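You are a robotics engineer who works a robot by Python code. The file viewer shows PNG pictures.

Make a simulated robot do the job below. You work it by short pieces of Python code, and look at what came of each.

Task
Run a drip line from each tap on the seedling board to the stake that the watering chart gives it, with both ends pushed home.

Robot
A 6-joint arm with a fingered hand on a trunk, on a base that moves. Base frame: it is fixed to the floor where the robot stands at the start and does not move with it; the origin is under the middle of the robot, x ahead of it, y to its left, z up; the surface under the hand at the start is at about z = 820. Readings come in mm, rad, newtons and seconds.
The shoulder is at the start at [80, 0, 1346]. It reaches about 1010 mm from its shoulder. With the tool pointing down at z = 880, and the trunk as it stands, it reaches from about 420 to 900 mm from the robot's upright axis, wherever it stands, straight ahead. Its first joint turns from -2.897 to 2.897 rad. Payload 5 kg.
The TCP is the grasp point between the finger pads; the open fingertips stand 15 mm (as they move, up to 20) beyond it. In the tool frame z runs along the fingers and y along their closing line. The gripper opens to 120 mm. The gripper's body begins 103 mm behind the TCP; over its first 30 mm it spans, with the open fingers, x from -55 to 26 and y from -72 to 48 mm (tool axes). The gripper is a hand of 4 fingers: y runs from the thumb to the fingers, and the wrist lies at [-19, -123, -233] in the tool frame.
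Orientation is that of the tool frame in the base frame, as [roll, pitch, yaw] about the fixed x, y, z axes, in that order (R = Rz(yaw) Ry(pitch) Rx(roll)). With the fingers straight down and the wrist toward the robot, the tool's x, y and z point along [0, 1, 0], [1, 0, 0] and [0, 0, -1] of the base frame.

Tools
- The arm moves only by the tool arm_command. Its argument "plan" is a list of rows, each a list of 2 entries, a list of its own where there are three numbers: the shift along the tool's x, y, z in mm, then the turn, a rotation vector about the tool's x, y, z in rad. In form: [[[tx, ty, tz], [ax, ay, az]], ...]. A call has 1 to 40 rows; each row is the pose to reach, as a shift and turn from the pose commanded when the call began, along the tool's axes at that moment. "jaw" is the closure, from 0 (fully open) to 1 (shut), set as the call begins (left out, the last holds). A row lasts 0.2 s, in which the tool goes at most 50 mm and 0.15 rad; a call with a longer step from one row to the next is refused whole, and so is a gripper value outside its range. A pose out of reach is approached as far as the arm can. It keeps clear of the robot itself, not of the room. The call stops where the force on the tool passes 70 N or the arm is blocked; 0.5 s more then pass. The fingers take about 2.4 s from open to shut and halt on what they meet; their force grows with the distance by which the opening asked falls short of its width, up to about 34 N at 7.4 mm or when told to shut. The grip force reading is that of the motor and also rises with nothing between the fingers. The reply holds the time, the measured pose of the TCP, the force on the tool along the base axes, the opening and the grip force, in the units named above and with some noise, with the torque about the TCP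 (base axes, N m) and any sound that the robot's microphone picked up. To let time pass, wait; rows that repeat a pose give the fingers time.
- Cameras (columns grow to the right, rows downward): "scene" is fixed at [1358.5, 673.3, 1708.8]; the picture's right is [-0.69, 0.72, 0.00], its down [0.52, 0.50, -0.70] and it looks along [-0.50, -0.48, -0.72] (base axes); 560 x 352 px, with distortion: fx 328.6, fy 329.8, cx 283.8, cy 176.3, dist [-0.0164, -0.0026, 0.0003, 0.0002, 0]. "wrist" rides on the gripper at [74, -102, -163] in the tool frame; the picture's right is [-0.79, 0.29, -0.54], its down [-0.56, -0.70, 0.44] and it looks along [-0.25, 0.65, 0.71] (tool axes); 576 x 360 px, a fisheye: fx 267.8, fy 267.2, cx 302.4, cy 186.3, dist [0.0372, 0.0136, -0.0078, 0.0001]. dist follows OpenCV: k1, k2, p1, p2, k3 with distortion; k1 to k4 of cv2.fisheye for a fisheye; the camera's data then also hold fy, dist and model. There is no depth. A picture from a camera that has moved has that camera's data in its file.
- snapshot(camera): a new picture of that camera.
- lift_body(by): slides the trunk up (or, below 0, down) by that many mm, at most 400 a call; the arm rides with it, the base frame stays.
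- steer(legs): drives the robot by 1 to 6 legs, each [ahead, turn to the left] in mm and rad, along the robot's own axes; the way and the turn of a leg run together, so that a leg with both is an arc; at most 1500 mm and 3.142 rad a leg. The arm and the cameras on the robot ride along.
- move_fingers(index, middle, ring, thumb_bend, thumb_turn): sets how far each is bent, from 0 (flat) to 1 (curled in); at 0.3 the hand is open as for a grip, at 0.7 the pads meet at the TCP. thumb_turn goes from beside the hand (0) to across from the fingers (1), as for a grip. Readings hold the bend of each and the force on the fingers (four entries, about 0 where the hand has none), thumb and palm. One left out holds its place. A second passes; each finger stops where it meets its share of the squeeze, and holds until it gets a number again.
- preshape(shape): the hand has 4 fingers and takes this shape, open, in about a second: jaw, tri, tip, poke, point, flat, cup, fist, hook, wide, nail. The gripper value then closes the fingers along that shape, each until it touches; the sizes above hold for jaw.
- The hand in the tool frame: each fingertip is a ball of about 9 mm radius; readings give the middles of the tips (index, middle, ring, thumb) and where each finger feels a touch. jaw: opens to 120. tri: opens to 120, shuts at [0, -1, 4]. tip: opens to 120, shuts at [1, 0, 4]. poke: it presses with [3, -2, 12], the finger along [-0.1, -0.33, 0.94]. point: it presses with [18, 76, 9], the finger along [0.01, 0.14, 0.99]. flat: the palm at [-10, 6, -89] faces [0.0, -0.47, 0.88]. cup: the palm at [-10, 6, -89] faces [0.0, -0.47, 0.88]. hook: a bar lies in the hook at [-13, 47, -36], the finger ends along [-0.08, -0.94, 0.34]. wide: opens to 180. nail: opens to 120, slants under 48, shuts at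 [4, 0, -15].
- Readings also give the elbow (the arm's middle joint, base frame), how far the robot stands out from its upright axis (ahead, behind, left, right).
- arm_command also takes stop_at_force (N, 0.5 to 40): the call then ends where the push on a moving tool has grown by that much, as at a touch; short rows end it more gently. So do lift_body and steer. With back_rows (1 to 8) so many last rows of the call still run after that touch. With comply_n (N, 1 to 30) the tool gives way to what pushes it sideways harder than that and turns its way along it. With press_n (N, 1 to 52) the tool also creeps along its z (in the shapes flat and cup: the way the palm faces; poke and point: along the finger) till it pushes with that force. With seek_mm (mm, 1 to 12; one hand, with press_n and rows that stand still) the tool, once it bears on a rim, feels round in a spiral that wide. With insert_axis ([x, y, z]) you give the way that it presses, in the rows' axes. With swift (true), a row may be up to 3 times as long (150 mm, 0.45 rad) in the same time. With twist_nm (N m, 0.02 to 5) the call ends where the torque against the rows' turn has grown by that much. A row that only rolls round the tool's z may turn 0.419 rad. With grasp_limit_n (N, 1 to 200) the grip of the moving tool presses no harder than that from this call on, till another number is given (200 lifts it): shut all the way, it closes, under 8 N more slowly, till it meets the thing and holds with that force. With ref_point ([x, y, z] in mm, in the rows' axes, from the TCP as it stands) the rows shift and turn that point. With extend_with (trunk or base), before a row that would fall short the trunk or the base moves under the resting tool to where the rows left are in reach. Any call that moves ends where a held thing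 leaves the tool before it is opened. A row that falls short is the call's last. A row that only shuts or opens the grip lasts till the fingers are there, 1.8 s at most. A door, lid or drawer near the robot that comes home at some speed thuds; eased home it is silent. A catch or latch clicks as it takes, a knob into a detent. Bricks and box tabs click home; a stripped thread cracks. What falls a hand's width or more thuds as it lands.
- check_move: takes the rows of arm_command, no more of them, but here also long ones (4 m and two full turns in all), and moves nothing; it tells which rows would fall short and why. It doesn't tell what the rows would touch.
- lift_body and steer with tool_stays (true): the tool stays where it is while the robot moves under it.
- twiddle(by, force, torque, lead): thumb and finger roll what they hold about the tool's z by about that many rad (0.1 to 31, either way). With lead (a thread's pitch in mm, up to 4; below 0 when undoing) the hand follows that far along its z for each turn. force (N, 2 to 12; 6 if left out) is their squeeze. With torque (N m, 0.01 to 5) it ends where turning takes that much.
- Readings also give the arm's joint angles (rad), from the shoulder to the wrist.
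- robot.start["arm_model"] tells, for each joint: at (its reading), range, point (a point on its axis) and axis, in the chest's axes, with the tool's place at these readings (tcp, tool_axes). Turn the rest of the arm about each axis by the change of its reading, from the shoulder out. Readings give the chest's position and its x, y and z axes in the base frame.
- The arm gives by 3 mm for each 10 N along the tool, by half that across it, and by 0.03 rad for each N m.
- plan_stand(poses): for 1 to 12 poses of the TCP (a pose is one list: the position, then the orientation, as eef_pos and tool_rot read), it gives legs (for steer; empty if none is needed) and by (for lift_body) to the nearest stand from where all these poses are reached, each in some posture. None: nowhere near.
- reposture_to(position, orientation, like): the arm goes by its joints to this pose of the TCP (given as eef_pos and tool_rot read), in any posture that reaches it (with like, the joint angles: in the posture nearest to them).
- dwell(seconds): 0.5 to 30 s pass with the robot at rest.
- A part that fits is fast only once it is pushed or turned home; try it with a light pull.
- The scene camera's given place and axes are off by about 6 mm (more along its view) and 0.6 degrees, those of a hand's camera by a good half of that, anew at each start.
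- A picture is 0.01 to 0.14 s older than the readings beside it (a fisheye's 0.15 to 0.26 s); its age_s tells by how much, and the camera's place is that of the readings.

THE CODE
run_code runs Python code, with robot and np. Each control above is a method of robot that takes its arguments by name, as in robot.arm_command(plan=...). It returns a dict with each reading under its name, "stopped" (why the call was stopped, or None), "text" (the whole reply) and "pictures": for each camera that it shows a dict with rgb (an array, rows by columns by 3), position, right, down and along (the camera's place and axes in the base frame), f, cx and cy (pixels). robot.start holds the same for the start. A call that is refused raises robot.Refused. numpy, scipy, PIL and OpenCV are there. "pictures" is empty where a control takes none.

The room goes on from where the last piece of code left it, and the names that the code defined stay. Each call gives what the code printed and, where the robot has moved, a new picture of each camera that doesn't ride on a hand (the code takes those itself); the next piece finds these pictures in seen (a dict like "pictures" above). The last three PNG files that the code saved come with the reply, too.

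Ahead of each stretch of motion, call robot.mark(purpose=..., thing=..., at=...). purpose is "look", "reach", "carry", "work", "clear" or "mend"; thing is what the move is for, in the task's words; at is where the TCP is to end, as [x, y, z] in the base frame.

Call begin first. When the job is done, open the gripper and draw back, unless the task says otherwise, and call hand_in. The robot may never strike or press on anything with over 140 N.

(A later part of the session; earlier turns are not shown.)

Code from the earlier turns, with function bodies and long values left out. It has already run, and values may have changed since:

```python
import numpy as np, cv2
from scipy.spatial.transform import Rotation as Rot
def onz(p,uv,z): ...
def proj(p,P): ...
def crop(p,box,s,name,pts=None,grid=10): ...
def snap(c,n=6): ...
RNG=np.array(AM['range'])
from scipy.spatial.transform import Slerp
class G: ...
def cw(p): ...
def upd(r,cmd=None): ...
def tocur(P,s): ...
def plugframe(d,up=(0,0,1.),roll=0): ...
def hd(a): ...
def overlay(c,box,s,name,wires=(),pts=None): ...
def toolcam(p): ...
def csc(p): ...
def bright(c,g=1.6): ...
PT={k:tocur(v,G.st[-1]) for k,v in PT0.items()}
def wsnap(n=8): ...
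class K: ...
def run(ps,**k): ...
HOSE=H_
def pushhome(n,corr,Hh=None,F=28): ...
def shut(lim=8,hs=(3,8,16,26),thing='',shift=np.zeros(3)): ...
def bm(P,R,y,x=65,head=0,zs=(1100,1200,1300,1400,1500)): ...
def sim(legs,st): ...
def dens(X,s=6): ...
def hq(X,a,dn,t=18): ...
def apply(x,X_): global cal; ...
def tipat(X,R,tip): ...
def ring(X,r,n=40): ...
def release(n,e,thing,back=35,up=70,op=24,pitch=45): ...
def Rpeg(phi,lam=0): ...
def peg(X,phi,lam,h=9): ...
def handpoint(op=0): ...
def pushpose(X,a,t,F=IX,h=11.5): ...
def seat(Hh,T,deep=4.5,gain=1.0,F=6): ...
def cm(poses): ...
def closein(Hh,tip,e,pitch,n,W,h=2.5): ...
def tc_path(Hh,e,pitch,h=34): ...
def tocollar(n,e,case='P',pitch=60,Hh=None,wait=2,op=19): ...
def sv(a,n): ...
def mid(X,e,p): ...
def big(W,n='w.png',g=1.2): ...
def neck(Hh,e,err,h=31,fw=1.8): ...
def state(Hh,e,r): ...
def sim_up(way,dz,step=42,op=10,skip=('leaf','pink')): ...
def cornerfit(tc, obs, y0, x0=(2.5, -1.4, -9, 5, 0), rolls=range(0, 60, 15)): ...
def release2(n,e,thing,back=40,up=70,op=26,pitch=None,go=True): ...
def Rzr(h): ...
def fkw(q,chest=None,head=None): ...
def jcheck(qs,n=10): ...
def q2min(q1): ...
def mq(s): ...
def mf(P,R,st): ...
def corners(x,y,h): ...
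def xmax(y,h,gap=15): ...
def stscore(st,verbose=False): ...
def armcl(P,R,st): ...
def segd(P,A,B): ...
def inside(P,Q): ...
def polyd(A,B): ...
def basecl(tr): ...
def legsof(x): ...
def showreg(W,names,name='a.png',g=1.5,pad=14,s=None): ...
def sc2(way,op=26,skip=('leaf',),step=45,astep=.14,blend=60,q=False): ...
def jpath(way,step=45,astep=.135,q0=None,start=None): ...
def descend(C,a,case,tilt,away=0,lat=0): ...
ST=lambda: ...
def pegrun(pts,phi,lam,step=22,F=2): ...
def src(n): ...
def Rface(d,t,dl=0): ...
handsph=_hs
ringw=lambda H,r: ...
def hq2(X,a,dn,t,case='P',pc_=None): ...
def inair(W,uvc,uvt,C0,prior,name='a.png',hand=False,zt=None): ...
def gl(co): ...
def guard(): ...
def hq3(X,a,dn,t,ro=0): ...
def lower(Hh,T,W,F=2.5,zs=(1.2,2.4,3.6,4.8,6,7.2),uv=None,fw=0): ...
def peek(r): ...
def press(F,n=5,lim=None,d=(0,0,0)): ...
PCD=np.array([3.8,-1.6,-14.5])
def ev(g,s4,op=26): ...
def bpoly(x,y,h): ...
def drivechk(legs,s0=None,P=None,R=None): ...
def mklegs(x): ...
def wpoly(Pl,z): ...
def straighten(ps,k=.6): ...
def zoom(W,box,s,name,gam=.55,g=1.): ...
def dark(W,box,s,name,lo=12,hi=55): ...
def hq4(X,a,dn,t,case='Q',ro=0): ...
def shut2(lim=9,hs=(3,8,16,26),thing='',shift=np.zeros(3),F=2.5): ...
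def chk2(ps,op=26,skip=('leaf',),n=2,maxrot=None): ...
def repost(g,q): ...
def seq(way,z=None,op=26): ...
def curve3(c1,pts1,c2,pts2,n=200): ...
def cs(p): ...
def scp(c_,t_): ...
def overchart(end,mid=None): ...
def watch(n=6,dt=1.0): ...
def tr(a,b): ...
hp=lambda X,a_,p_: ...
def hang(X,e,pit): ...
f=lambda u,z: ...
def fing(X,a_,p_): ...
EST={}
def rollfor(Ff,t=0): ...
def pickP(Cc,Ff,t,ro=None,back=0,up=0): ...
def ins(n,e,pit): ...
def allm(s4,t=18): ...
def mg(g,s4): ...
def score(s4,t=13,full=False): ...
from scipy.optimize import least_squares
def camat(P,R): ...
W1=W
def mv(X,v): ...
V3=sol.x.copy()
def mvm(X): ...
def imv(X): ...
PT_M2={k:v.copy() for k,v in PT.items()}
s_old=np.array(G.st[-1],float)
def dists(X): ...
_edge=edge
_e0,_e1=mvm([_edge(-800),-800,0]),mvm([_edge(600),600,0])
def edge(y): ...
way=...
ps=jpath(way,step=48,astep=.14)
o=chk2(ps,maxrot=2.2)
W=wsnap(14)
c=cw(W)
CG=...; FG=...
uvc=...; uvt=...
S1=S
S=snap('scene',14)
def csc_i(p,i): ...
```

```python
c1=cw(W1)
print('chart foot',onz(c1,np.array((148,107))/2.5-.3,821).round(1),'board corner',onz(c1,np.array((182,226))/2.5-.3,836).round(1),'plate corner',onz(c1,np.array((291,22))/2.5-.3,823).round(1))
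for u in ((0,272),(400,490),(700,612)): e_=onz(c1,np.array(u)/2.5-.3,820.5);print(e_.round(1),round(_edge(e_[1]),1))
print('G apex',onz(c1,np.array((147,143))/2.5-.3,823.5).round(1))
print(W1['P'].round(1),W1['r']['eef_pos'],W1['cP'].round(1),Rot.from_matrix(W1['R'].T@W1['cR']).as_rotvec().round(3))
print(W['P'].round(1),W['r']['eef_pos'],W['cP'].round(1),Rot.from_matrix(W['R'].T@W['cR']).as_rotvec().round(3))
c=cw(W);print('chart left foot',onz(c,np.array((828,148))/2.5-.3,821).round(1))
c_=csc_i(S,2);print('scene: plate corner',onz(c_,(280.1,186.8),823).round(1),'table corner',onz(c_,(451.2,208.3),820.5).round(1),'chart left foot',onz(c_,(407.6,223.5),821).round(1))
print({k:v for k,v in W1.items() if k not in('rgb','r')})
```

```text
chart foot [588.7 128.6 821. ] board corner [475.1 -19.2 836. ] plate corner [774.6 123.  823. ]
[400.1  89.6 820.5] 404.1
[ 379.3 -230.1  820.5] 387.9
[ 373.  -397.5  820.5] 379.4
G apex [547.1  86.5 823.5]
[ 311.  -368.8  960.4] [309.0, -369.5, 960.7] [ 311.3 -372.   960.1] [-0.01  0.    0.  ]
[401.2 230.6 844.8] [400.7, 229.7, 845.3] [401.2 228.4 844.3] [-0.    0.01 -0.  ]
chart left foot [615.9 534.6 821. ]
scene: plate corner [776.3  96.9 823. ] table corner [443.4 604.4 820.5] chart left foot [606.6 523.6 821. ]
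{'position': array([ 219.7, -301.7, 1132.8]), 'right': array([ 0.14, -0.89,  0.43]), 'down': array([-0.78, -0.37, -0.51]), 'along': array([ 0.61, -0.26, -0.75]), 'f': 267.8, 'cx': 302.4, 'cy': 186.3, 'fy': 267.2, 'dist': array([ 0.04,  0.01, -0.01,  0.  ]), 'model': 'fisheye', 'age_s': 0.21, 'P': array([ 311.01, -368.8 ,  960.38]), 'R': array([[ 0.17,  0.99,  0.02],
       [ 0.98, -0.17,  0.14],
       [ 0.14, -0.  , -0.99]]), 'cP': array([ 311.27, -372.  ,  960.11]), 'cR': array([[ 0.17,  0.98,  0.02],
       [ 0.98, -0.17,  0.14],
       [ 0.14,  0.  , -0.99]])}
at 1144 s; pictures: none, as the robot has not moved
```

```python
Wa=wsnap(8)
r=robot.dwell(seconds=0.5);upd(r)
Wb=wsnap(14)
import cv2
def shift(A,B,box):
    g=lambda W_:W_['rgb'][box[1]:box[3],box[0]:box[2]].mean(2).astype(np.float32)
    return np.round(cv2.phaseCorrelate(g(A),g(B))[0],2)
for bx in ((200,20,330,150),(20,20,200,250),(400,10,560,110)): print(shift(W,Wa,bx),shift(W,Wb,bx))
print(W['position'],Wa['position'],Wb['position'],r['time_s'])
```

```text
[0.5  0.49] [-0.61  1.72]
[-0.01 -0.01] [-0.84  0.76]
[0. 0.] [-1.01  0.62]
[ 284.   199.  1011.7] [ 284.   199.  1011.7] [ 283.3  198.8 1011.2] 1144.3
at 1144 s; pictures: scene
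```

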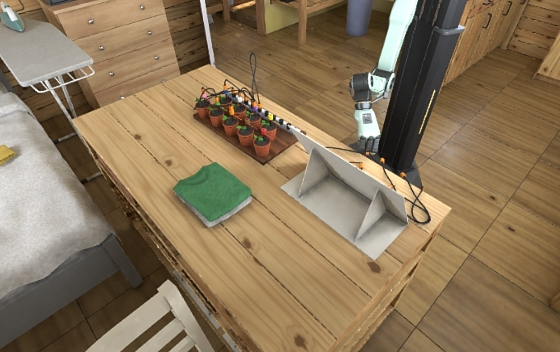

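```python
HOSE_M2={k:imv(v) for k,v in HOSE.items()}
def setframe(v):
    global V3,_e0,_e1
    V3=np.array(v,float)
    for k in PT: PT[k]=mvm(PT_M2[k])
    for k in HOSE_M2: HOSE[k]=mvm(HOSE_M2[k])
    tgt=mvm(tocur([600,-265,0],s_old));s2=s_old[2]-1000*V3[2]
    so=least_squares(lambda u:(tocur([600,-265,0],[u[0],u[1],s2])-tgt)[:2],[0,0]);G.st[-1]=[so.x[0],so.x[1],s2]
    _e0,_e1=mvm([_edge(-800),-800,0]),mvm([_edge(600),600,0])
setframe([2,7,0])
W=Wb;K.W=W;c=cw(W)
uvc=np.array((678,632))/2.5-.3;uvt=np.array((624,601))/2.5-.3
CG,FG=inair(W,uvc,uvt,onz(c,uvc,819),lambda C_,F_:np.r_[(C_[2]-819)/1.5,(F_[2,0]+.22)/.1],name='a.png',zt=814.5,hand=True);print(rollfor(FG))
for n,uvc,uvt,z_ in (('F2',(617,458),(574,493),823.5),('H2',(583,260),(553,293),819)):
    uvc=np.array(uvc)/2.5-.3;uvt=np.array(uvt)/2.5-.3
    EST[n]=inair(W,uvc,uvt,onz(c,uvc,z_),lambda C_,F_:np.r_[(C_[2]-z_)/2.],name=n+'.png',zt=z_-5)
for u in ((622,250),(668,410),(722,580),(812,850)): e_=onz(c,np.array(u)/2.5-.3+[-.8,.9],820.5);print(e_.round(1),round(edge(e_[1]),1))
for t_ in (15,18):
    g=pickP(CG,FG,t_);H=handsph(26);X=H[:,:3]@g[1].T+g[0];dd=dists(X)['table']-H[:,3];i=np.argsort(dd)[:4];print(t_,dd[i].round(1),H[i].round(0).tolist(),ev(g,ST()))
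```

```text
cost 0.071 [389.9 231.  820. ] heading 132.3 dn 5.4
-5.9775613263677485
cost 0.080 [386.7 294.8 821.4] heading 210.3 dn 11.6
cost 0.074 [399.  394.1 816.4] heading 225.4 dn 19.1
[418.2 399.2 820.5] 421.4
[414.4 314.6 820.5] 417.1
[412.3 245.7 820.5] 413.6
[408.4 150.4 820.5] 408.8
15 [-3.1 -0.6  0.1  0.1] [[4.0, 30.0, -17.0, 9.0], [3.0, 21.0, -14.0, 9.0], [4.0, 38.0, -20.0, 10.0], [4.0, 38.0, -20.0, 10.0]] (0.43, 130.5)
18 [-3.2 -0.6  0.   0. ] [[4.0, 30.0, -17.0, 9.0], [3.0, 21.0, -14.0, 9.0], [4.0, 38.0, -20.0, 10.0], [4.0, 38.0, -20.0, 10.0]] (0.44, 129.0)
at 1144 s; pictures: a.png, F2.png, H2.png
```

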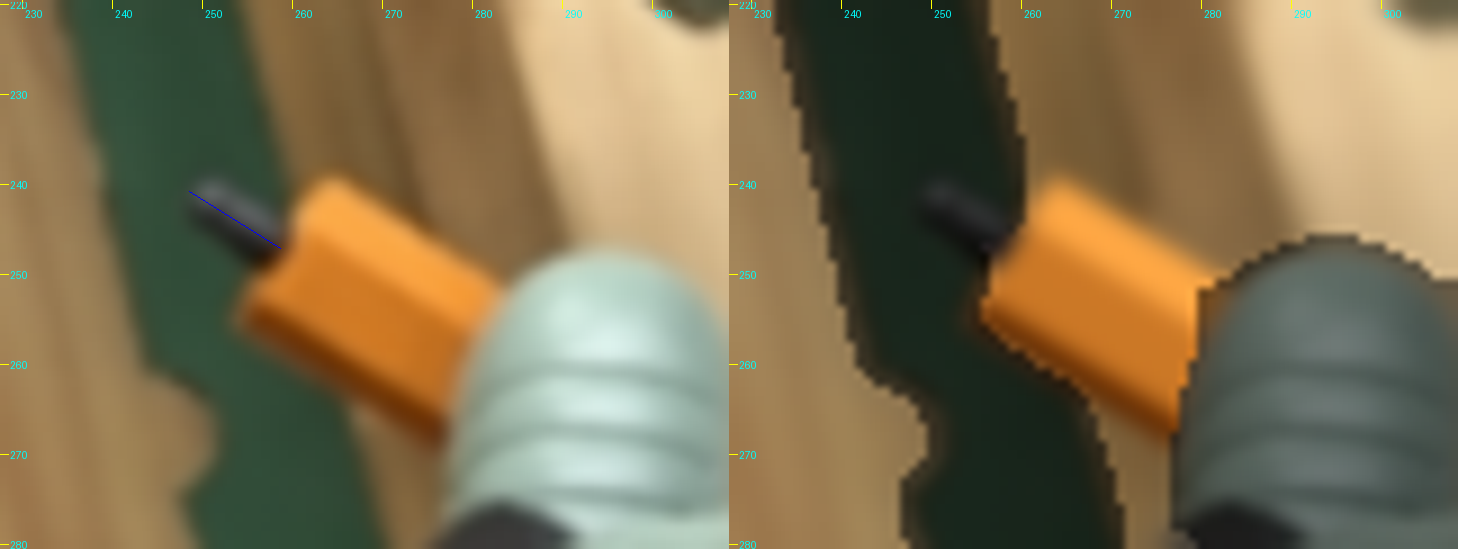

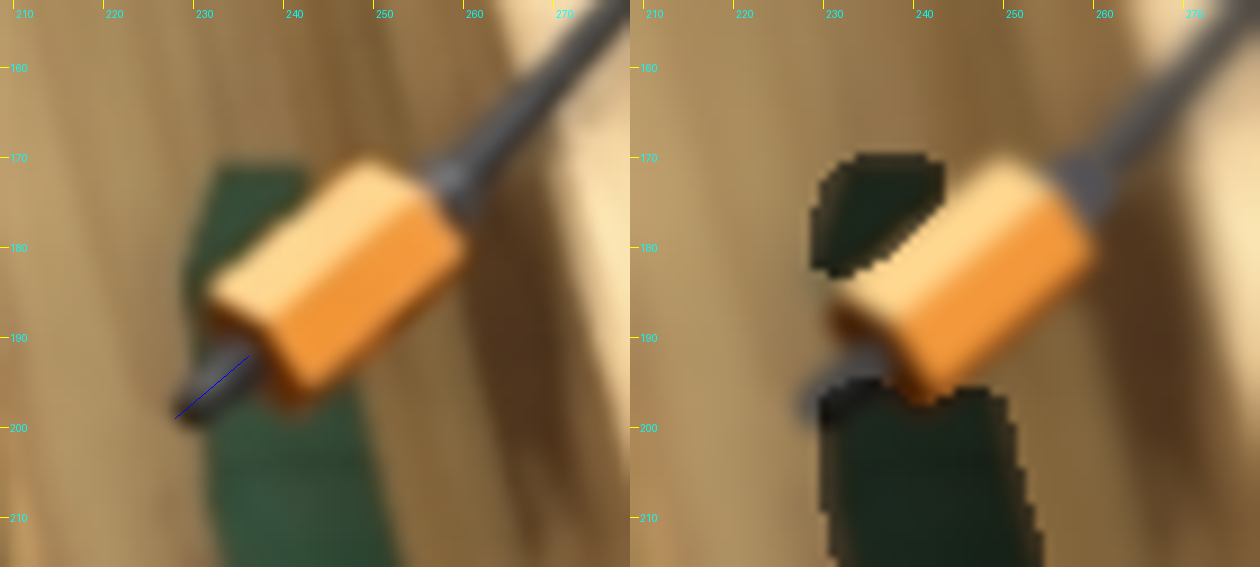

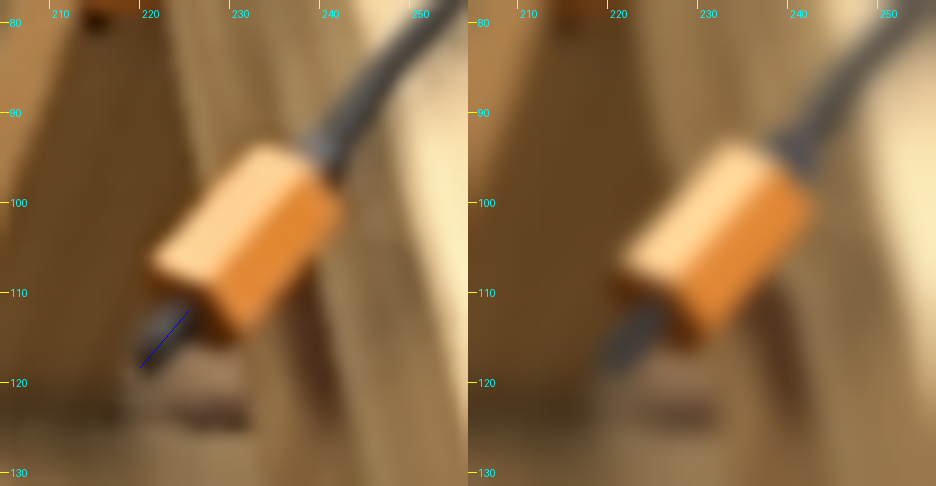

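```python
dG=np.cos(np.radians(9))*hd(132)+[0,0,-np.sin(np.radians(9))];FG=plugframe(dG,roll=np.radians(24));print(rollfor(FG))
CG=np.array([390.3,231.3,819.5])
def tclear(g,op):
    H=handsph(op);X=H[:,:3]@g[1].T+g[0]
    dx=np.array([edge(y)-1.3 for y in X[:,1]])-X[:,0];dz=X[:,2]-820.5
    dd=np.where((dx>0)&(dz>0),np.hypot(dx,dz),np.maximum(dx,dz))-H[:,3];return dd.min().round(1),H[dd.argmin()].round(0).tolist()
for ro in (-16,-6,4):
    for op,sh in ((26,0),(22,0),(22,2.5)):
        g=pickP(CG,FG,16,ro);g=(g[0]-sh*g[1][:,1],g[1]);print(ro,op,sh,tclear(g,op),'index dz',round(g[1][2,1],2))
```

```text
-6.000000000000028
-16 26 0 (np.float64(-1.5), [3.0, 21.0, -14.0, 9.0]) index dz 0.27
-16 22 0 (np.float64(-0.7), [3.0, 19.0, -14.0, 9.0]) index dz 0.27
-16 22 2.5 (np.float64(0.2), [4.0, 28.0, -17.0, 9.0]) index dz 0.27
-6 26 0 (np.float64(-4.6), [4.0, 30.0, -17.0, 9.0]) index dz 0.1
-6 22 0 (np.float64(-4.7), [4.0, 28.0, -17.0, 9.0]) index dz 0.1
-6 22 2.5 (np.float64(-4.3), [4.0, 28.0, -17.0, 9.0]) index dz 0.1
4 26 0 (np.float64(-10.0), [4.0, 30.0, -17.0, 9.0]) index dz -0.07
4 22 0 (np.float64(-9.3), [4.0, 28.0, -17.0, 9.0]) index dz -0.07
4 22 2.5 (np.float64(-7.5), [4.0, 28.0, -17.0, 9.0]) index dz -0.07
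at 1144 s; pictures: none, as the robot has not moved
```

```python
def approach(Cc,Ff,t,ro,sh=0,backs=(26,17,10,5,1.5,0),op=22,F=2.5,along=0):
    g=pickP(Cc+along*Ff[:,0],Ff,t,ro);P1=g[0]-sh*g[1][:,1]+(G.cP-G.P)*0.5;R=g[1]
    ps=[(P1-b*R[:,2],R) for b in backs]
    n=int(np.ceil(max(Rot.from_matrix(G.cR.T@R).magnitude()/.13,np.linalg.norm(ps[0][0]-G.cP)/30)))
    sl=Slerp([0,1],Rot.from_matrix([G.cR,R]));X0=G.cP+G.cR@PCD;X1=ps[0][0]+R@PCD
    ps=[(X0+(X1-X0)*u-sl(u).as_matrix()@PCD,sl(u).as_matrix()) for u in np.arange(1,n)/n]+ps+[ps[-1]]
    assert chk2(ps,op)
    r=run(ps,jaw=1-op/120,stop_at_force=F);print('short by',((P1-G.P)@R).round(1))
    W=wsnap(10);K.W=W;crop(bright(W,1.2),(250,185,350,285),8,'w.png');return W
robot.mark(purpose='reach',thing='drip line',at=pickP(CG,FG,16,-15)[0].round().tolist())
W=approach(CG,FG,16,-15,sh=2)
print(proj(toolcam(W),PCD))
```

```text
turn 0.27 net 0.27 way 43 q7 -0.62..-0.52
rows 9 marg 0.35 maxdq 0.10 [(14.9, 'table', 'hand', 7), (136.8, 'chart', 'hand', 7)] ok
t 1146.7 P [392.9, 232.6, 807.7] F [-0.1, 0.4, -0.2] w 22.0 ff 0.1 0.0 [] 
short by [-2.6 -0.8  2.4]
[301.95 235.56]
at 1147 s; pictures: scene, w.png
```

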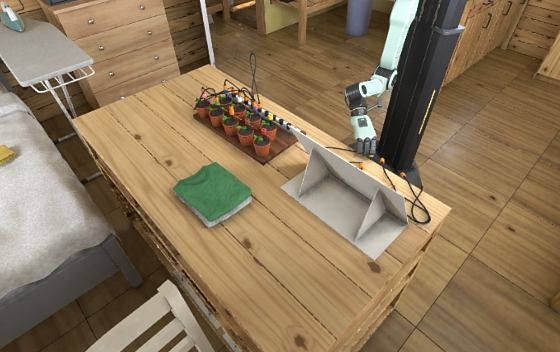

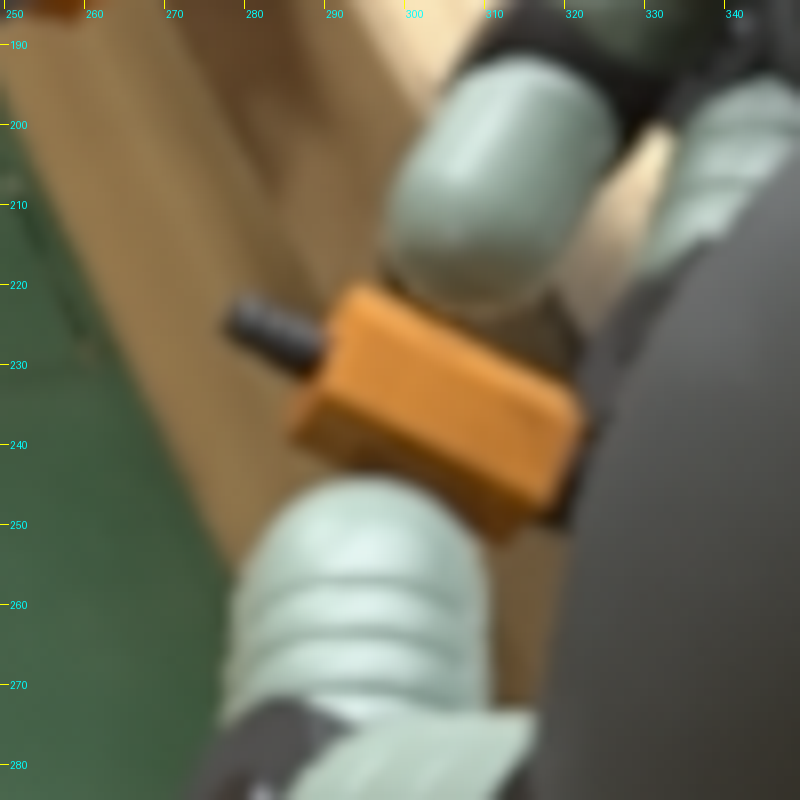

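```python
P=G.cP+G.cR@np.array([-2.2,0.3,2.6]);R=G.cR
r=run([(P,R)]*4,jaw=1.0,grasp_limit_n=10)
W=wsnap(10);K.W=W;crop(bright(W,1.2),(250,185,350,285),8,'w.png');print(r['fingertips'])
```

```text
t 1148.0 P [395.2, 233.3, 803.8] F [0.3, -1.5, 0.0] w 11.5 ff 5.7 5.6 ['mean force: [0.14, 0.17, 0.03]', 'touch: [[5.7, 6.1, -15.0], -, -, [2.7, -7.8, -18.5]]'] 
[[4.9, 12.5, -14.4], [-12.3, -4.9, -61.3], [-32.6, -7.1, -71.0], [2.8, -16.2, -17.8]]
at 1148 s; pictures: scene, w.png
```

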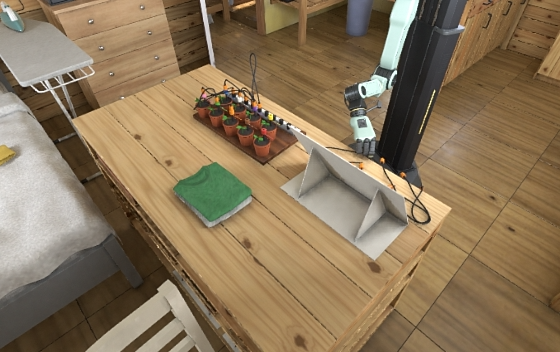

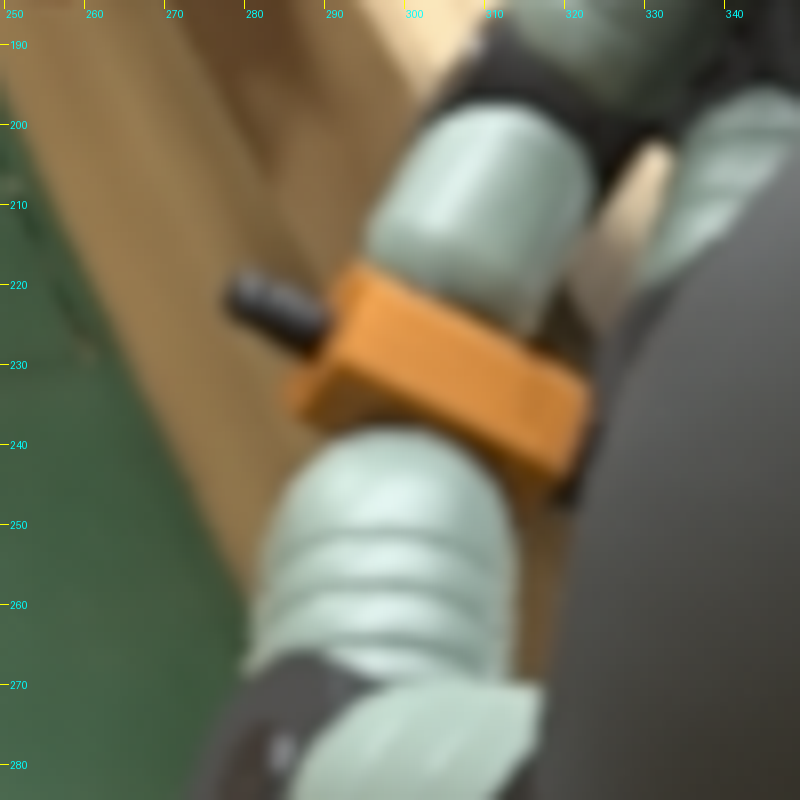

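```python
way=[hq3((386,233,850),132,14,16,-12),hq3((365,215,915),133,38,16,-6),hq3((325,155,1000),135,68,16,0),hq3((290,50,1050),135,88,16,0),hq3((280,-80,1040),135,90,16,0),hq3((290,-195,1000),135,90,16,0)]
print(seq(way));ps=jpath(way,step=30,astep=.1);o=chk2(ps,op=10,maxrot=2.0)
```

```text
[(0.37, -1.3, -0.5, 152), (0.35, -1.5, -0.5, 214), (0.09, -1.5, -0.8, 276), (-0.11, -1.2, -1.0, 279), (-0.14, -0.9, -1.6, 257), (-0.01, -1.1, -2.0, 202)]
turn 1.64 net 1.43 way 610 q7 -2.02..-0.53
rows 26 marg -0.14 maxdq 0.22 [(25.9, 'table', 'hand', 0), (139.4, 'chart', 'hand', 0)] row 14, 15, 16, 17, 18, 19, 20, 21, 22, 23, 24, 25, 26 (row 14: joint
at 1148 s; pictures: scene
```

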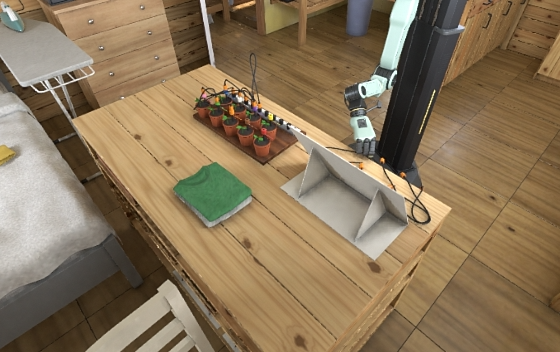

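```python
for X_ in [(340,150,980),(340,30,1000),(340,-100,1000),(345,-200,980),(420,-215,960),(480,-215,945)]:
    print(X_)
    for dn_ in (30,50,70,90):
        print('  ',dn_,[(h_,ev(hq3(X_,h_,dn_,16),ST())[0]) for h_ in (90,105,120,135,150)])
print(RNG)
```

```text
(340, 150, 980)
   30 [(90, 0.02), (105, 0.08), (120, 0.1), (135, 0.09), (150, 0.05)]
   50 [(90, 0.06), (105, 0.17), (120, 0.18), (135, 0.13), (150, 0.12)]
   70 [(90, 0.13), (105, 0.29), (120, 0.26), (135, 0.15), (150, 0.09)]
   90 [(90, 0.21), (105, 0.41), (120, 0.4), (135, 0.26), (150, 0.1)]
(340, 30, 1000)
   30 [(90, -0.01), (105, 0.01), (120, 0.0), (135, -0.03), (150, -0.08)]
   50 [(90, 0.1), (105, 0.11), (120, 0.05), (135, 0.04), (150, 0.07)]
   70 [(90, 0.24), (105, 0.18), (120, 0.07), (135, 0.01), (150, -0.0)]
   90 [(90, 0.37), (105, 0.32), (120, 0.18), (135, -0.01), (150, -0.07)]
(340, -100, 1000)
   30 [(90, 0.03), (105, 0.02), (120, -0.01), (135, -0.07), (150, -0.14)]
   50 [(90, 0.15), (105, 0.1), (120, 0.09), (135, 0.13), (150, 0.11)]
   70 [(90, 0.21), (105, 0.1), (120, 0.04), (135, 0.04), (150, 0.1)]
   90 [(90, 0.25), (105, 0.12), (120, 0.01), (135, -0.02), (150, 0.03)]
(345, -200, 980)
   30 [(90, 0.14), (105, 0.11), (120, 0.05), (135, -0.02), (150, -0.11)]
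   50 [(90, 0.24), (105, 0.22), (120, 0.25), (135, 0.23), (150, 0.12)]
   70 [(90, 0.26), (105, 0.19), (120, 0.17), (135, 0.22), (150, 0.31)]
   90 [(90, 0.22), (105, 0.11), (120, 0.06), (135, 0.09), (150, 0.18)]
(420, -215, 960)
   30 [(90, 0.3), (105, 0.27), (120, 0.21), (135, 0.13), (150, 0.04)]
   50 [(90, 0.47), (105, 0.47), (120, 0.45), (135, 0.37), (150, 0.26)]
   70 [(90, 0.46), (105, 0.4), (120, 0.38), (135, 0.41), (150, 0.47)]
   90 [(90, 0.37), (105, 0.27), (120, 0.22), (135, 0.24), (150, 0.31)]
(480, -215, 945)
   30 [(90, 0.42), (105, 0.39), (120, 0.34), (135, 0.26), (150, 0.17)]
   50 [(90, 0.57), (105, 0.59), (120, 0.56), (135, 0.49), (150, 0.38)]
   70 [(90, 0.57), (105, 0.5), (120, 0.48), (135, 0.5), (150, 0.56)]
   90 [(90, 0.5), (105, 0.4), (120, 0.34), (135, 0.35), (150, 0.41)]
[[-2.86  2.86]
 [-1.15  2.16]
 [ 0.    0.  ]
 [ 0.03  2.57]
 [-2.86  2.86]
 [-2.01  2.01]
 [-3.    3.  ]]
at 1148 s; pictures: none, as the robot has not moved
```

```python
way=[hq3((386,233,850),131,14,16,-12),hq3((368,212,915),122,36,16,-6),hq3((342,145,995),105,64,16,0),hq3((332,30,1030),92,80,16,0),hq3((335,-100,1015),90,78,16,0),hq3((348,-190,990),94,72,16,0)]
print(seq(way));ps=jpath(way,step=28,astep=.1);o=chk2(ps,op=10,maxrot=2.2);assert o
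robot.mark(purpose='carry',thing='drip line',at=(PT['t4']+[0,0,35]).round().tolist())
r=run(ps+[ps[-1]])
W=wsnap(4);big(W,'w.png');S=snap('scene',3);crop(S,(200,40,400,200),6,'s.png')
```

```text
[(0.36, -1.3, -0.5, 152), (0.36, -1.5, -0.3, 207), (0.23, -1.8, -0.4, 253), (0.29, -1.7, -0.5, 219), (0.22, -1.5, -0.6, 183), (0.23, -1.4, -0.8, 129)]
turn 1.75 net 1.38 way 581 q7 -0.78..-0.34
rows 27 marg 0.22 maxdq 0.14 [(24.9, 'table', 'hand', 0), (129.4, 'h_A', 'hand', 26)] ok
t 1153.9 P [351.7, -201.8, 986.9] F [-0.1, 0.1, 0.2] w 9.0 ff 7.7 7.7 ['touch: [[5.0, 6.3, -15.1], -, -, [3.5, -7.8, -18.1]]']
at 1155 s; pictures: scene, w.png, s.png
```

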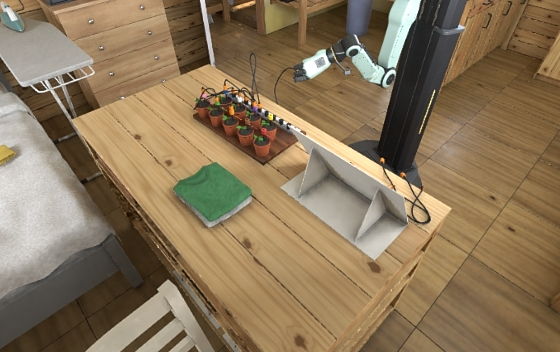

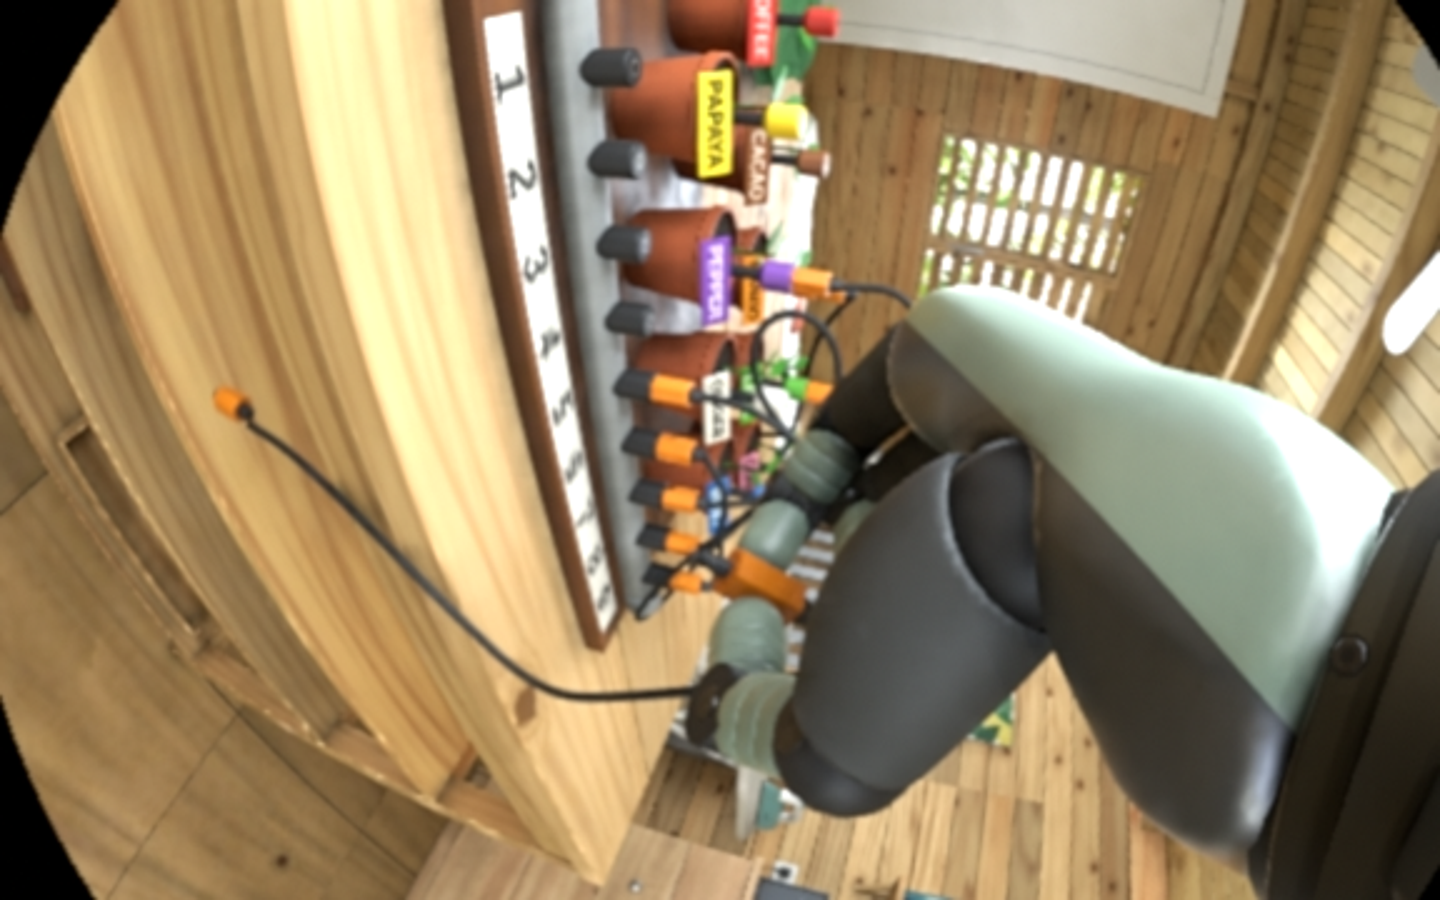

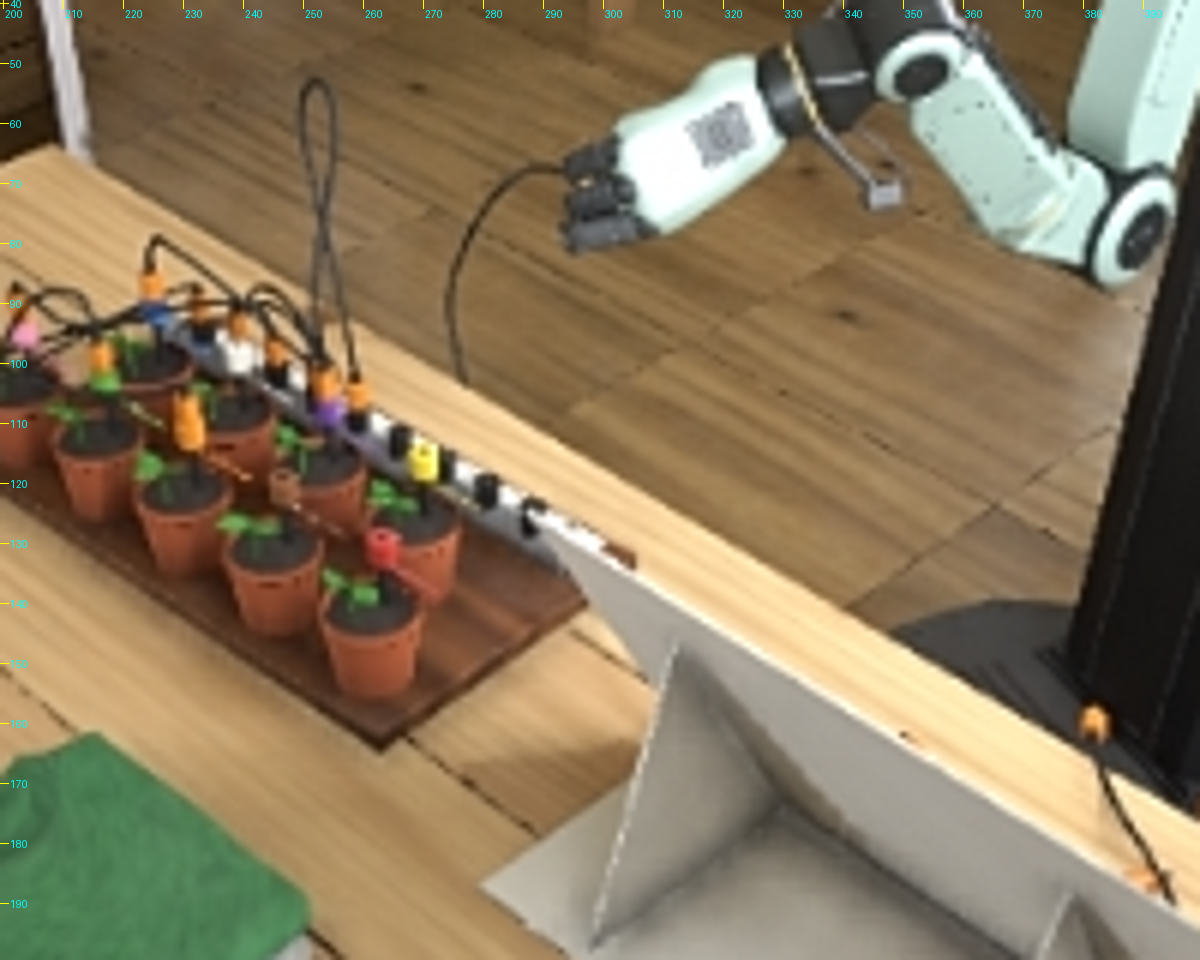

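```python
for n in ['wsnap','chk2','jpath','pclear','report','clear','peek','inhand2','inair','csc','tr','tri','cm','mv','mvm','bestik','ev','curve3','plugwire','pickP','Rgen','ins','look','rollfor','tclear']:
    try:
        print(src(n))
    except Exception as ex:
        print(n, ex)
W=wsnap(8);K.W=W
big(W,'w.png') if False else None
from PIL import Image
Image.fromarray(bright(W,1.3)['rgb']).resize((1440,900),Image.LANCZOS).save('w.png')
print(PT)
```

```text
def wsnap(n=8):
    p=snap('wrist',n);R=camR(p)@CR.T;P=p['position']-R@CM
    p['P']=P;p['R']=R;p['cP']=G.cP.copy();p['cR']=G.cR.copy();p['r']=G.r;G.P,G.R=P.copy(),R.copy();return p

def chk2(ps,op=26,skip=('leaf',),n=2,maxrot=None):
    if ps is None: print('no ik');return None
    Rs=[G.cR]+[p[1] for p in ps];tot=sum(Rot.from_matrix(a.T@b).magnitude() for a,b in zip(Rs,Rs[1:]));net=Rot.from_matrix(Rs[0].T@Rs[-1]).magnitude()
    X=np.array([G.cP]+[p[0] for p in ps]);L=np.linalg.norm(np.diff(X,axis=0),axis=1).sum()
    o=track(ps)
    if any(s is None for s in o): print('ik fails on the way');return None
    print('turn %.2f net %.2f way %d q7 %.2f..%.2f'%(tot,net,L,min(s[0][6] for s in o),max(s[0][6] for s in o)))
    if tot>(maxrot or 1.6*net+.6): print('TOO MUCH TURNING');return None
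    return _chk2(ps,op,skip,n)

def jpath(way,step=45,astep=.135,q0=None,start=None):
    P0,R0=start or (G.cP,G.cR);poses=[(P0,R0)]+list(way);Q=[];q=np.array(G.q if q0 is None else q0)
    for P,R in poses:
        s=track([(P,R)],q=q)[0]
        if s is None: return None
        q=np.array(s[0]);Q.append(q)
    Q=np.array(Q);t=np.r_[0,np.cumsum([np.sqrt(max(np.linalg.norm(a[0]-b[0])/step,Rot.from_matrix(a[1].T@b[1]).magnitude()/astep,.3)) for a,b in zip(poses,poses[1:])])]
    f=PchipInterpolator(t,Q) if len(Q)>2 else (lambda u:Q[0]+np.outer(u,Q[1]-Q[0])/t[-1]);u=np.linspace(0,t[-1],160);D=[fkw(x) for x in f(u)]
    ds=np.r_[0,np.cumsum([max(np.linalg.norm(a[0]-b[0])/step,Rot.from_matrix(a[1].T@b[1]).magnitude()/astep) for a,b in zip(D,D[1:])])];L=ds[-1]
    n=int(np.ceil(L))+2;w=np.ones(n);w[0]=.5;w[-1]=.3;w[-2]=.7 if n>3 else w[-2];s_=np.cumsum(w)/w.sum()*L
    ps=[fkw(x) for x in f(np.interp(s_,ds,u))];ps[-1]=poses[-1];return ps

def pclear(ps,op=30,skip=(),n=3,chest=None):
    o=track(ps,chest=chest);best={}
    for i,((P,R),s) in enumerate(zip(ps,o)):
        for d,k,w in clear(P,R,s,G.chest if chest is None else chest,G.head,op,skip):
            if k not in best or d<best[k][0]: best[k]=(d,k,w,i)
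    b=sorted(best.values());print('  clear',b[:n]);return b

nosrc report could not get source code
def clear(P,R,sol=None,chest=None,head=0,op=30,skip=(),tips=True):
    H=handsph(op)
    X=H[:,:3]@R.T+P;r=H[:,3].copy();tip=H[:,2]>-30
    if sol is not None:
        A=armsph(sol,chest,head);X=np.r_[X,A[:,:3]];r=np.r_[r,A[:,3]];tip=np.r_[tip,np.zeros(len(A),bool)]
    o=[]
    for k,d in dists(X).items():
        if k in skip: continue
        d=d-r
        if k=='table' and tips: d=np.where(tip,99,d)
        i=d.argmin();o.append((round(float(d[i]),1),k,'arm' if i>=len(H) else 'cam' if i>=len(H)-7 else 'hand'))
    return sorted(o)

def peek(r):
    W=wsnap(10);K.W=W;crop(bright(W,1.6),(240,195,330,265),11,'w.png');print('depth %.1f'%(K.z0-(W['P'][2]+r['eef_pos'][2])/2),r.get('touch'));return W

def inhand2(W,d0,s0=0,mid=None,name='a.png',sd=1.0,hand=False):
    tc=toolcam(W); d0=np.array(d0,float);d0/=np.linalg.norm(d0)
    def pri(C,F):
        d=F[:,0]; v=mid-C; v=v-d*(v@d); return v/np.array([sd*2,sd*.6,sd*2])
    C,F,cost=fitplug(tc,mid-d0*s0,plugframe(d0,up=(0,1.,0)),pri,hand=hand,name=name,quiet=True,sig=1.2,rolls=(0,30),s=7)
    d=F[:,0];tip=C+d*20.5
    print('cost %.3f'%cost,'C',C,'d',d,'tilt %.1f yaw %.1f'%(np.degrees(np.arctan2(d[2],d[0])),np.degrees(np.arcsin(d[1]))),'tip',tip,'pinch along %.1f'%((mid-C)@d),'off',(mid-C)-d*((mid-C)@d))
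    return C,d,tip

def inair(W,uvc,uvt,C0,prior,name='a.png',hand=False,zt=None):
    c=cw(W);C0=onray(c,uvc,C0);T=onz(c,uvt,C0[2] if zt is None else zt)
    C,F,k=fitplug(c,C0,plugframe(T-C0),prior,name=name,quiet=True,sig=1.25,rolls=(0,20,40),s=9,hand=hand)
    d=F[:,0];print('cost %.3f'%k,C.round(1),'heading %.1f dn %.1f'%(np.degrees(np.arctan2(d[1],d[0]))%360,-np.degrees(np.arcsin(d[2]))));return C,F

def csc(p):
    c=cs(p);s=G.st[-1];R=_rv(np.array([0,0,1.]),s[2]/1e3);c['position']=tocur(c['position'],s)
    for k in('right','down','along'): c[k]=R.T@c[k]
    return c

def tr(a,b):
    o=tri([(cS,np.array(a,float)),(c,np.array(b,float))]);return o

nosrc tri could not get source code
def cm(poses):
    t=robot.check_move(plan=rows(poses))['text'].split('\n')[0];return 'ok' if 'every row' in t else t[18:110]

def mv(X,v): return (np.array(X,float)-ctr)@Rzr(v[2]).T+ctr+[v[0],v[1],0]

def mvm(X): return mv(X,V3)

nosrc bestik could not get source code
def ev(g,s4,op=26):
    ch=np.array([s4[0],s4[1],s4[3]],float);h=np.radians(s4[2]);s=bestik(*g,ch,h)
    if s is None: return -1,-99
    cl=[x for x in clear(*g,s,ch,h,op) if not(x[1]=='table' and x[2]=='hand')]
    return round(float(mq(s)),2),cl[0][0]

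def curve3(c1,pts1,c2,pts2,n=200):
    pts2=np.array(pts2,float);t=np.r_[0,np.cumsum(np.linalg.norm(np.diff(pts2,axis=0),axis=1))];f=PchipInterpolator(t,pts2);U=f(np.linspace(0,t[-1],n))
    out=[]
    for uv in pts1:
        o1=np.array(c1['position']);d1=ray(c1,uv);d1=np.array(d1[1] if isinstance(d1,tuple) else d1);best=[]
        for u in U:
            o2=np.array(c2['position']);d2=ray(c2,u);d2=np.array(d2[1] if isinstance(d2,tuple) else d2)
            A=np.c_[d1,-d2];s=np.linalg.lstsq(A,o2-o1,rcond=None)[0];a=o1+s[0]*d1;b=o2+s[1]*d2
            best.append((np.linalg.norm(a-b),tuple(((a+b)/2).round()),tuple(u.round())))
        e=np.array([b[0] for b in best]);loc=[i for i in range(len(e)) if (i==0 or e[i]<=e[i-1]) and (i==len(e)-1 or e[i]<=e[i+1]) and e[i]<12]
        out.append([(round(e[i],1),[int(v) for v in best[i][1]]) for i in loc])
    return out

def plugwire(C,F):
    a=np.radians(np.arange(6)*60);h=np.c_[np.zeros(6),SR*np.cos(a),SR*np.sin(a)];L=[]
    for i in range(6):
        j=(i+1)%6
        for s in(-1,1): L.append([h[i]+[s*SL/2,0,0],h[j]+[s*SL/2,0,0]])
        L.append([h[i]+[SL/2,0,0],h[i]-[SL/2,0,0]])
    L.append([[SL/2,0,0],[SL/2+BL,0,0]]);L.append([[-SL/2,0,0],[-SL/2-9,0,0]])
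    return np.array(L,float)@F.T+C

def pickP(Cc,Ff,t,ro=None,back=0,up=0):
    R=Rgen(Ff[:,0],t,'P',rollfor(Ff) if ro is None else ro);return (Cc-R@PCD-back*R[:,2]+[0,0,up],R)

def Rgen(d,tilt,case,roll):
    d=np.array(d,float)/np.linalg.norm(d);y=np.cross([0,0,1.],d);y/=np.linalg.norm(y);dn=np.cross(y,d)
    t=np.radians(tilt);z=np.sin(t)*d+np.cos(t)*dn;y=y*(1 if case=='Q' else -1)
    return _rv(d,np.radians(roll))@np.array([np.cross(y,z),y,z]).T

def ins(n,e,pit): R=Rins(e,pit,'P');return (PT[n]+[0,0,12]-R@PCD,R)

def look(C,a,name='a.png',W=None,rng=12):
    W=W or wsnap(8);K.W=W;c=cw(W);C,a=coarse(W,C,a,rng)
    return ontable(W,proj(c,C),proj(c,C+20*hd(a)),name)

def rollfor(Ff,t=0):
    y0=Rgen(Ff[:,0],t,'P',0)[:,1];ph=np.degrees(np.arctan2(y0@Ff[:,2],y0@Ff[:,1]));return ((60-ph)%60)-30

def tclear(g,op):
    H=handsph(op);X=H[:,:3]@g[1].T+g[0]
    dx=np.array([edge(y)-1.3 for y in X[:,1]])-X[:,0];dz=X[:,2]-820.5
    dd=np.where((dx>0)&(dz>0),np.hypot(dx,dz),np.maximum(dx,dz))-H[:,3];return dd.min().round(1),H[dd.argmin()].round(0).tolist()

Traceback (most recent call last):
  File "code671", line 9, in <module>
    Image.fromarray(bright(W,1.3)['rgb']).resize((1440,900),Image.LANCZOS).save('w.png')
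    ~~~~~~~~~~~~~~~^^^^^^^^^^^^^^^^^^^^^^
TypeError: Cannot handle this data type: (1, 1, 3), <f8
at 1157 s; pictures: none, as the robot has not moved
```

```python
crop(bright(W,1.3),(0,0,576,360),2.5,'w.png') if False else None
Image.fromarray(np.clip(bright(W,1.3)['rgb'],0,255).astype('uint8')).resize((1440,900),Image.LANCZOS).save('w.png')
showreg(W,['t1','t2','t3','t4','t5','yellow','white','red','brown'],'a.png')
S=snap('scene',6);cS=csc(S)
Image.fromarray(np.clip(S['rgb'],0,255).astype('uint8')).resize((1680,1056),Image.LANCZOS).save('s.png')
print({k:v.round(1).tolist() for k,v in PT.items()})
```

```text
{'t1': [254.3, 20.8], 't2': [256.2, 58.2], 't3': [258.2, 92.5], 't4': [260.4, 123.3], 't5': [262.6, 150.5], 'yellow': [321.4, 43.9], 'white': [314.8, 157.8], 'red': [335.2, 4.6], 'brown': [331.2, 61.5]}
{'yellow': [598.1, -119.2, 943.7], 'purple': [597.1, -214.1, 943.7], 'orange': [681.8, -262.3, 943.7], 'red': [684.1, -72.1, 943.7], 'brown': [683.0, -167.3, 943.7], 'blue': [595.1, -404.1, 943.7], 't1': [529.4, -81.2, 881.0], 't2': [528.9, -126.1, 881.0], 't3': [528.4, -171.0, 881.0], 't4': [528.0, -216.0, 881.0], 't5': [527.5, -260.9, 881.0], 't6': [527.1, -305.9, 880.9], 'green': [680.8, -357.2, 943.7], 'pink': [679.8, -452.0, 943.7], 'white': [596.0, -309.1, 943.7], 't7': [526.6, -350.8, 881.0], 't8': [526.1, -395.7, 881.0], 't9': [525.6, -440.6, 881.0], 'A1': [481.5, 560.8, 828.4], 'A2': [520.6, 554.6, 828.4], 'C1': [789.1, -1.0, 828.4], 'C2': [796.3, 37.4, 828.1], 'D1': [827.7, -272.8, 828.2], 'D2': [864.1, -259.7, 828.2], 'E1': [977.1, 259.8, 828.7], 'E2': [947.8, 286.9, 828.6], 'F1': [1022.4, 137.0, 828.3], 'F2': [983.3, 146.6, 828.4], 'chTL': [763.8, 525.6, 1083.3]}
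at 1157 s; pictures: w.png, a.png, s.png
```

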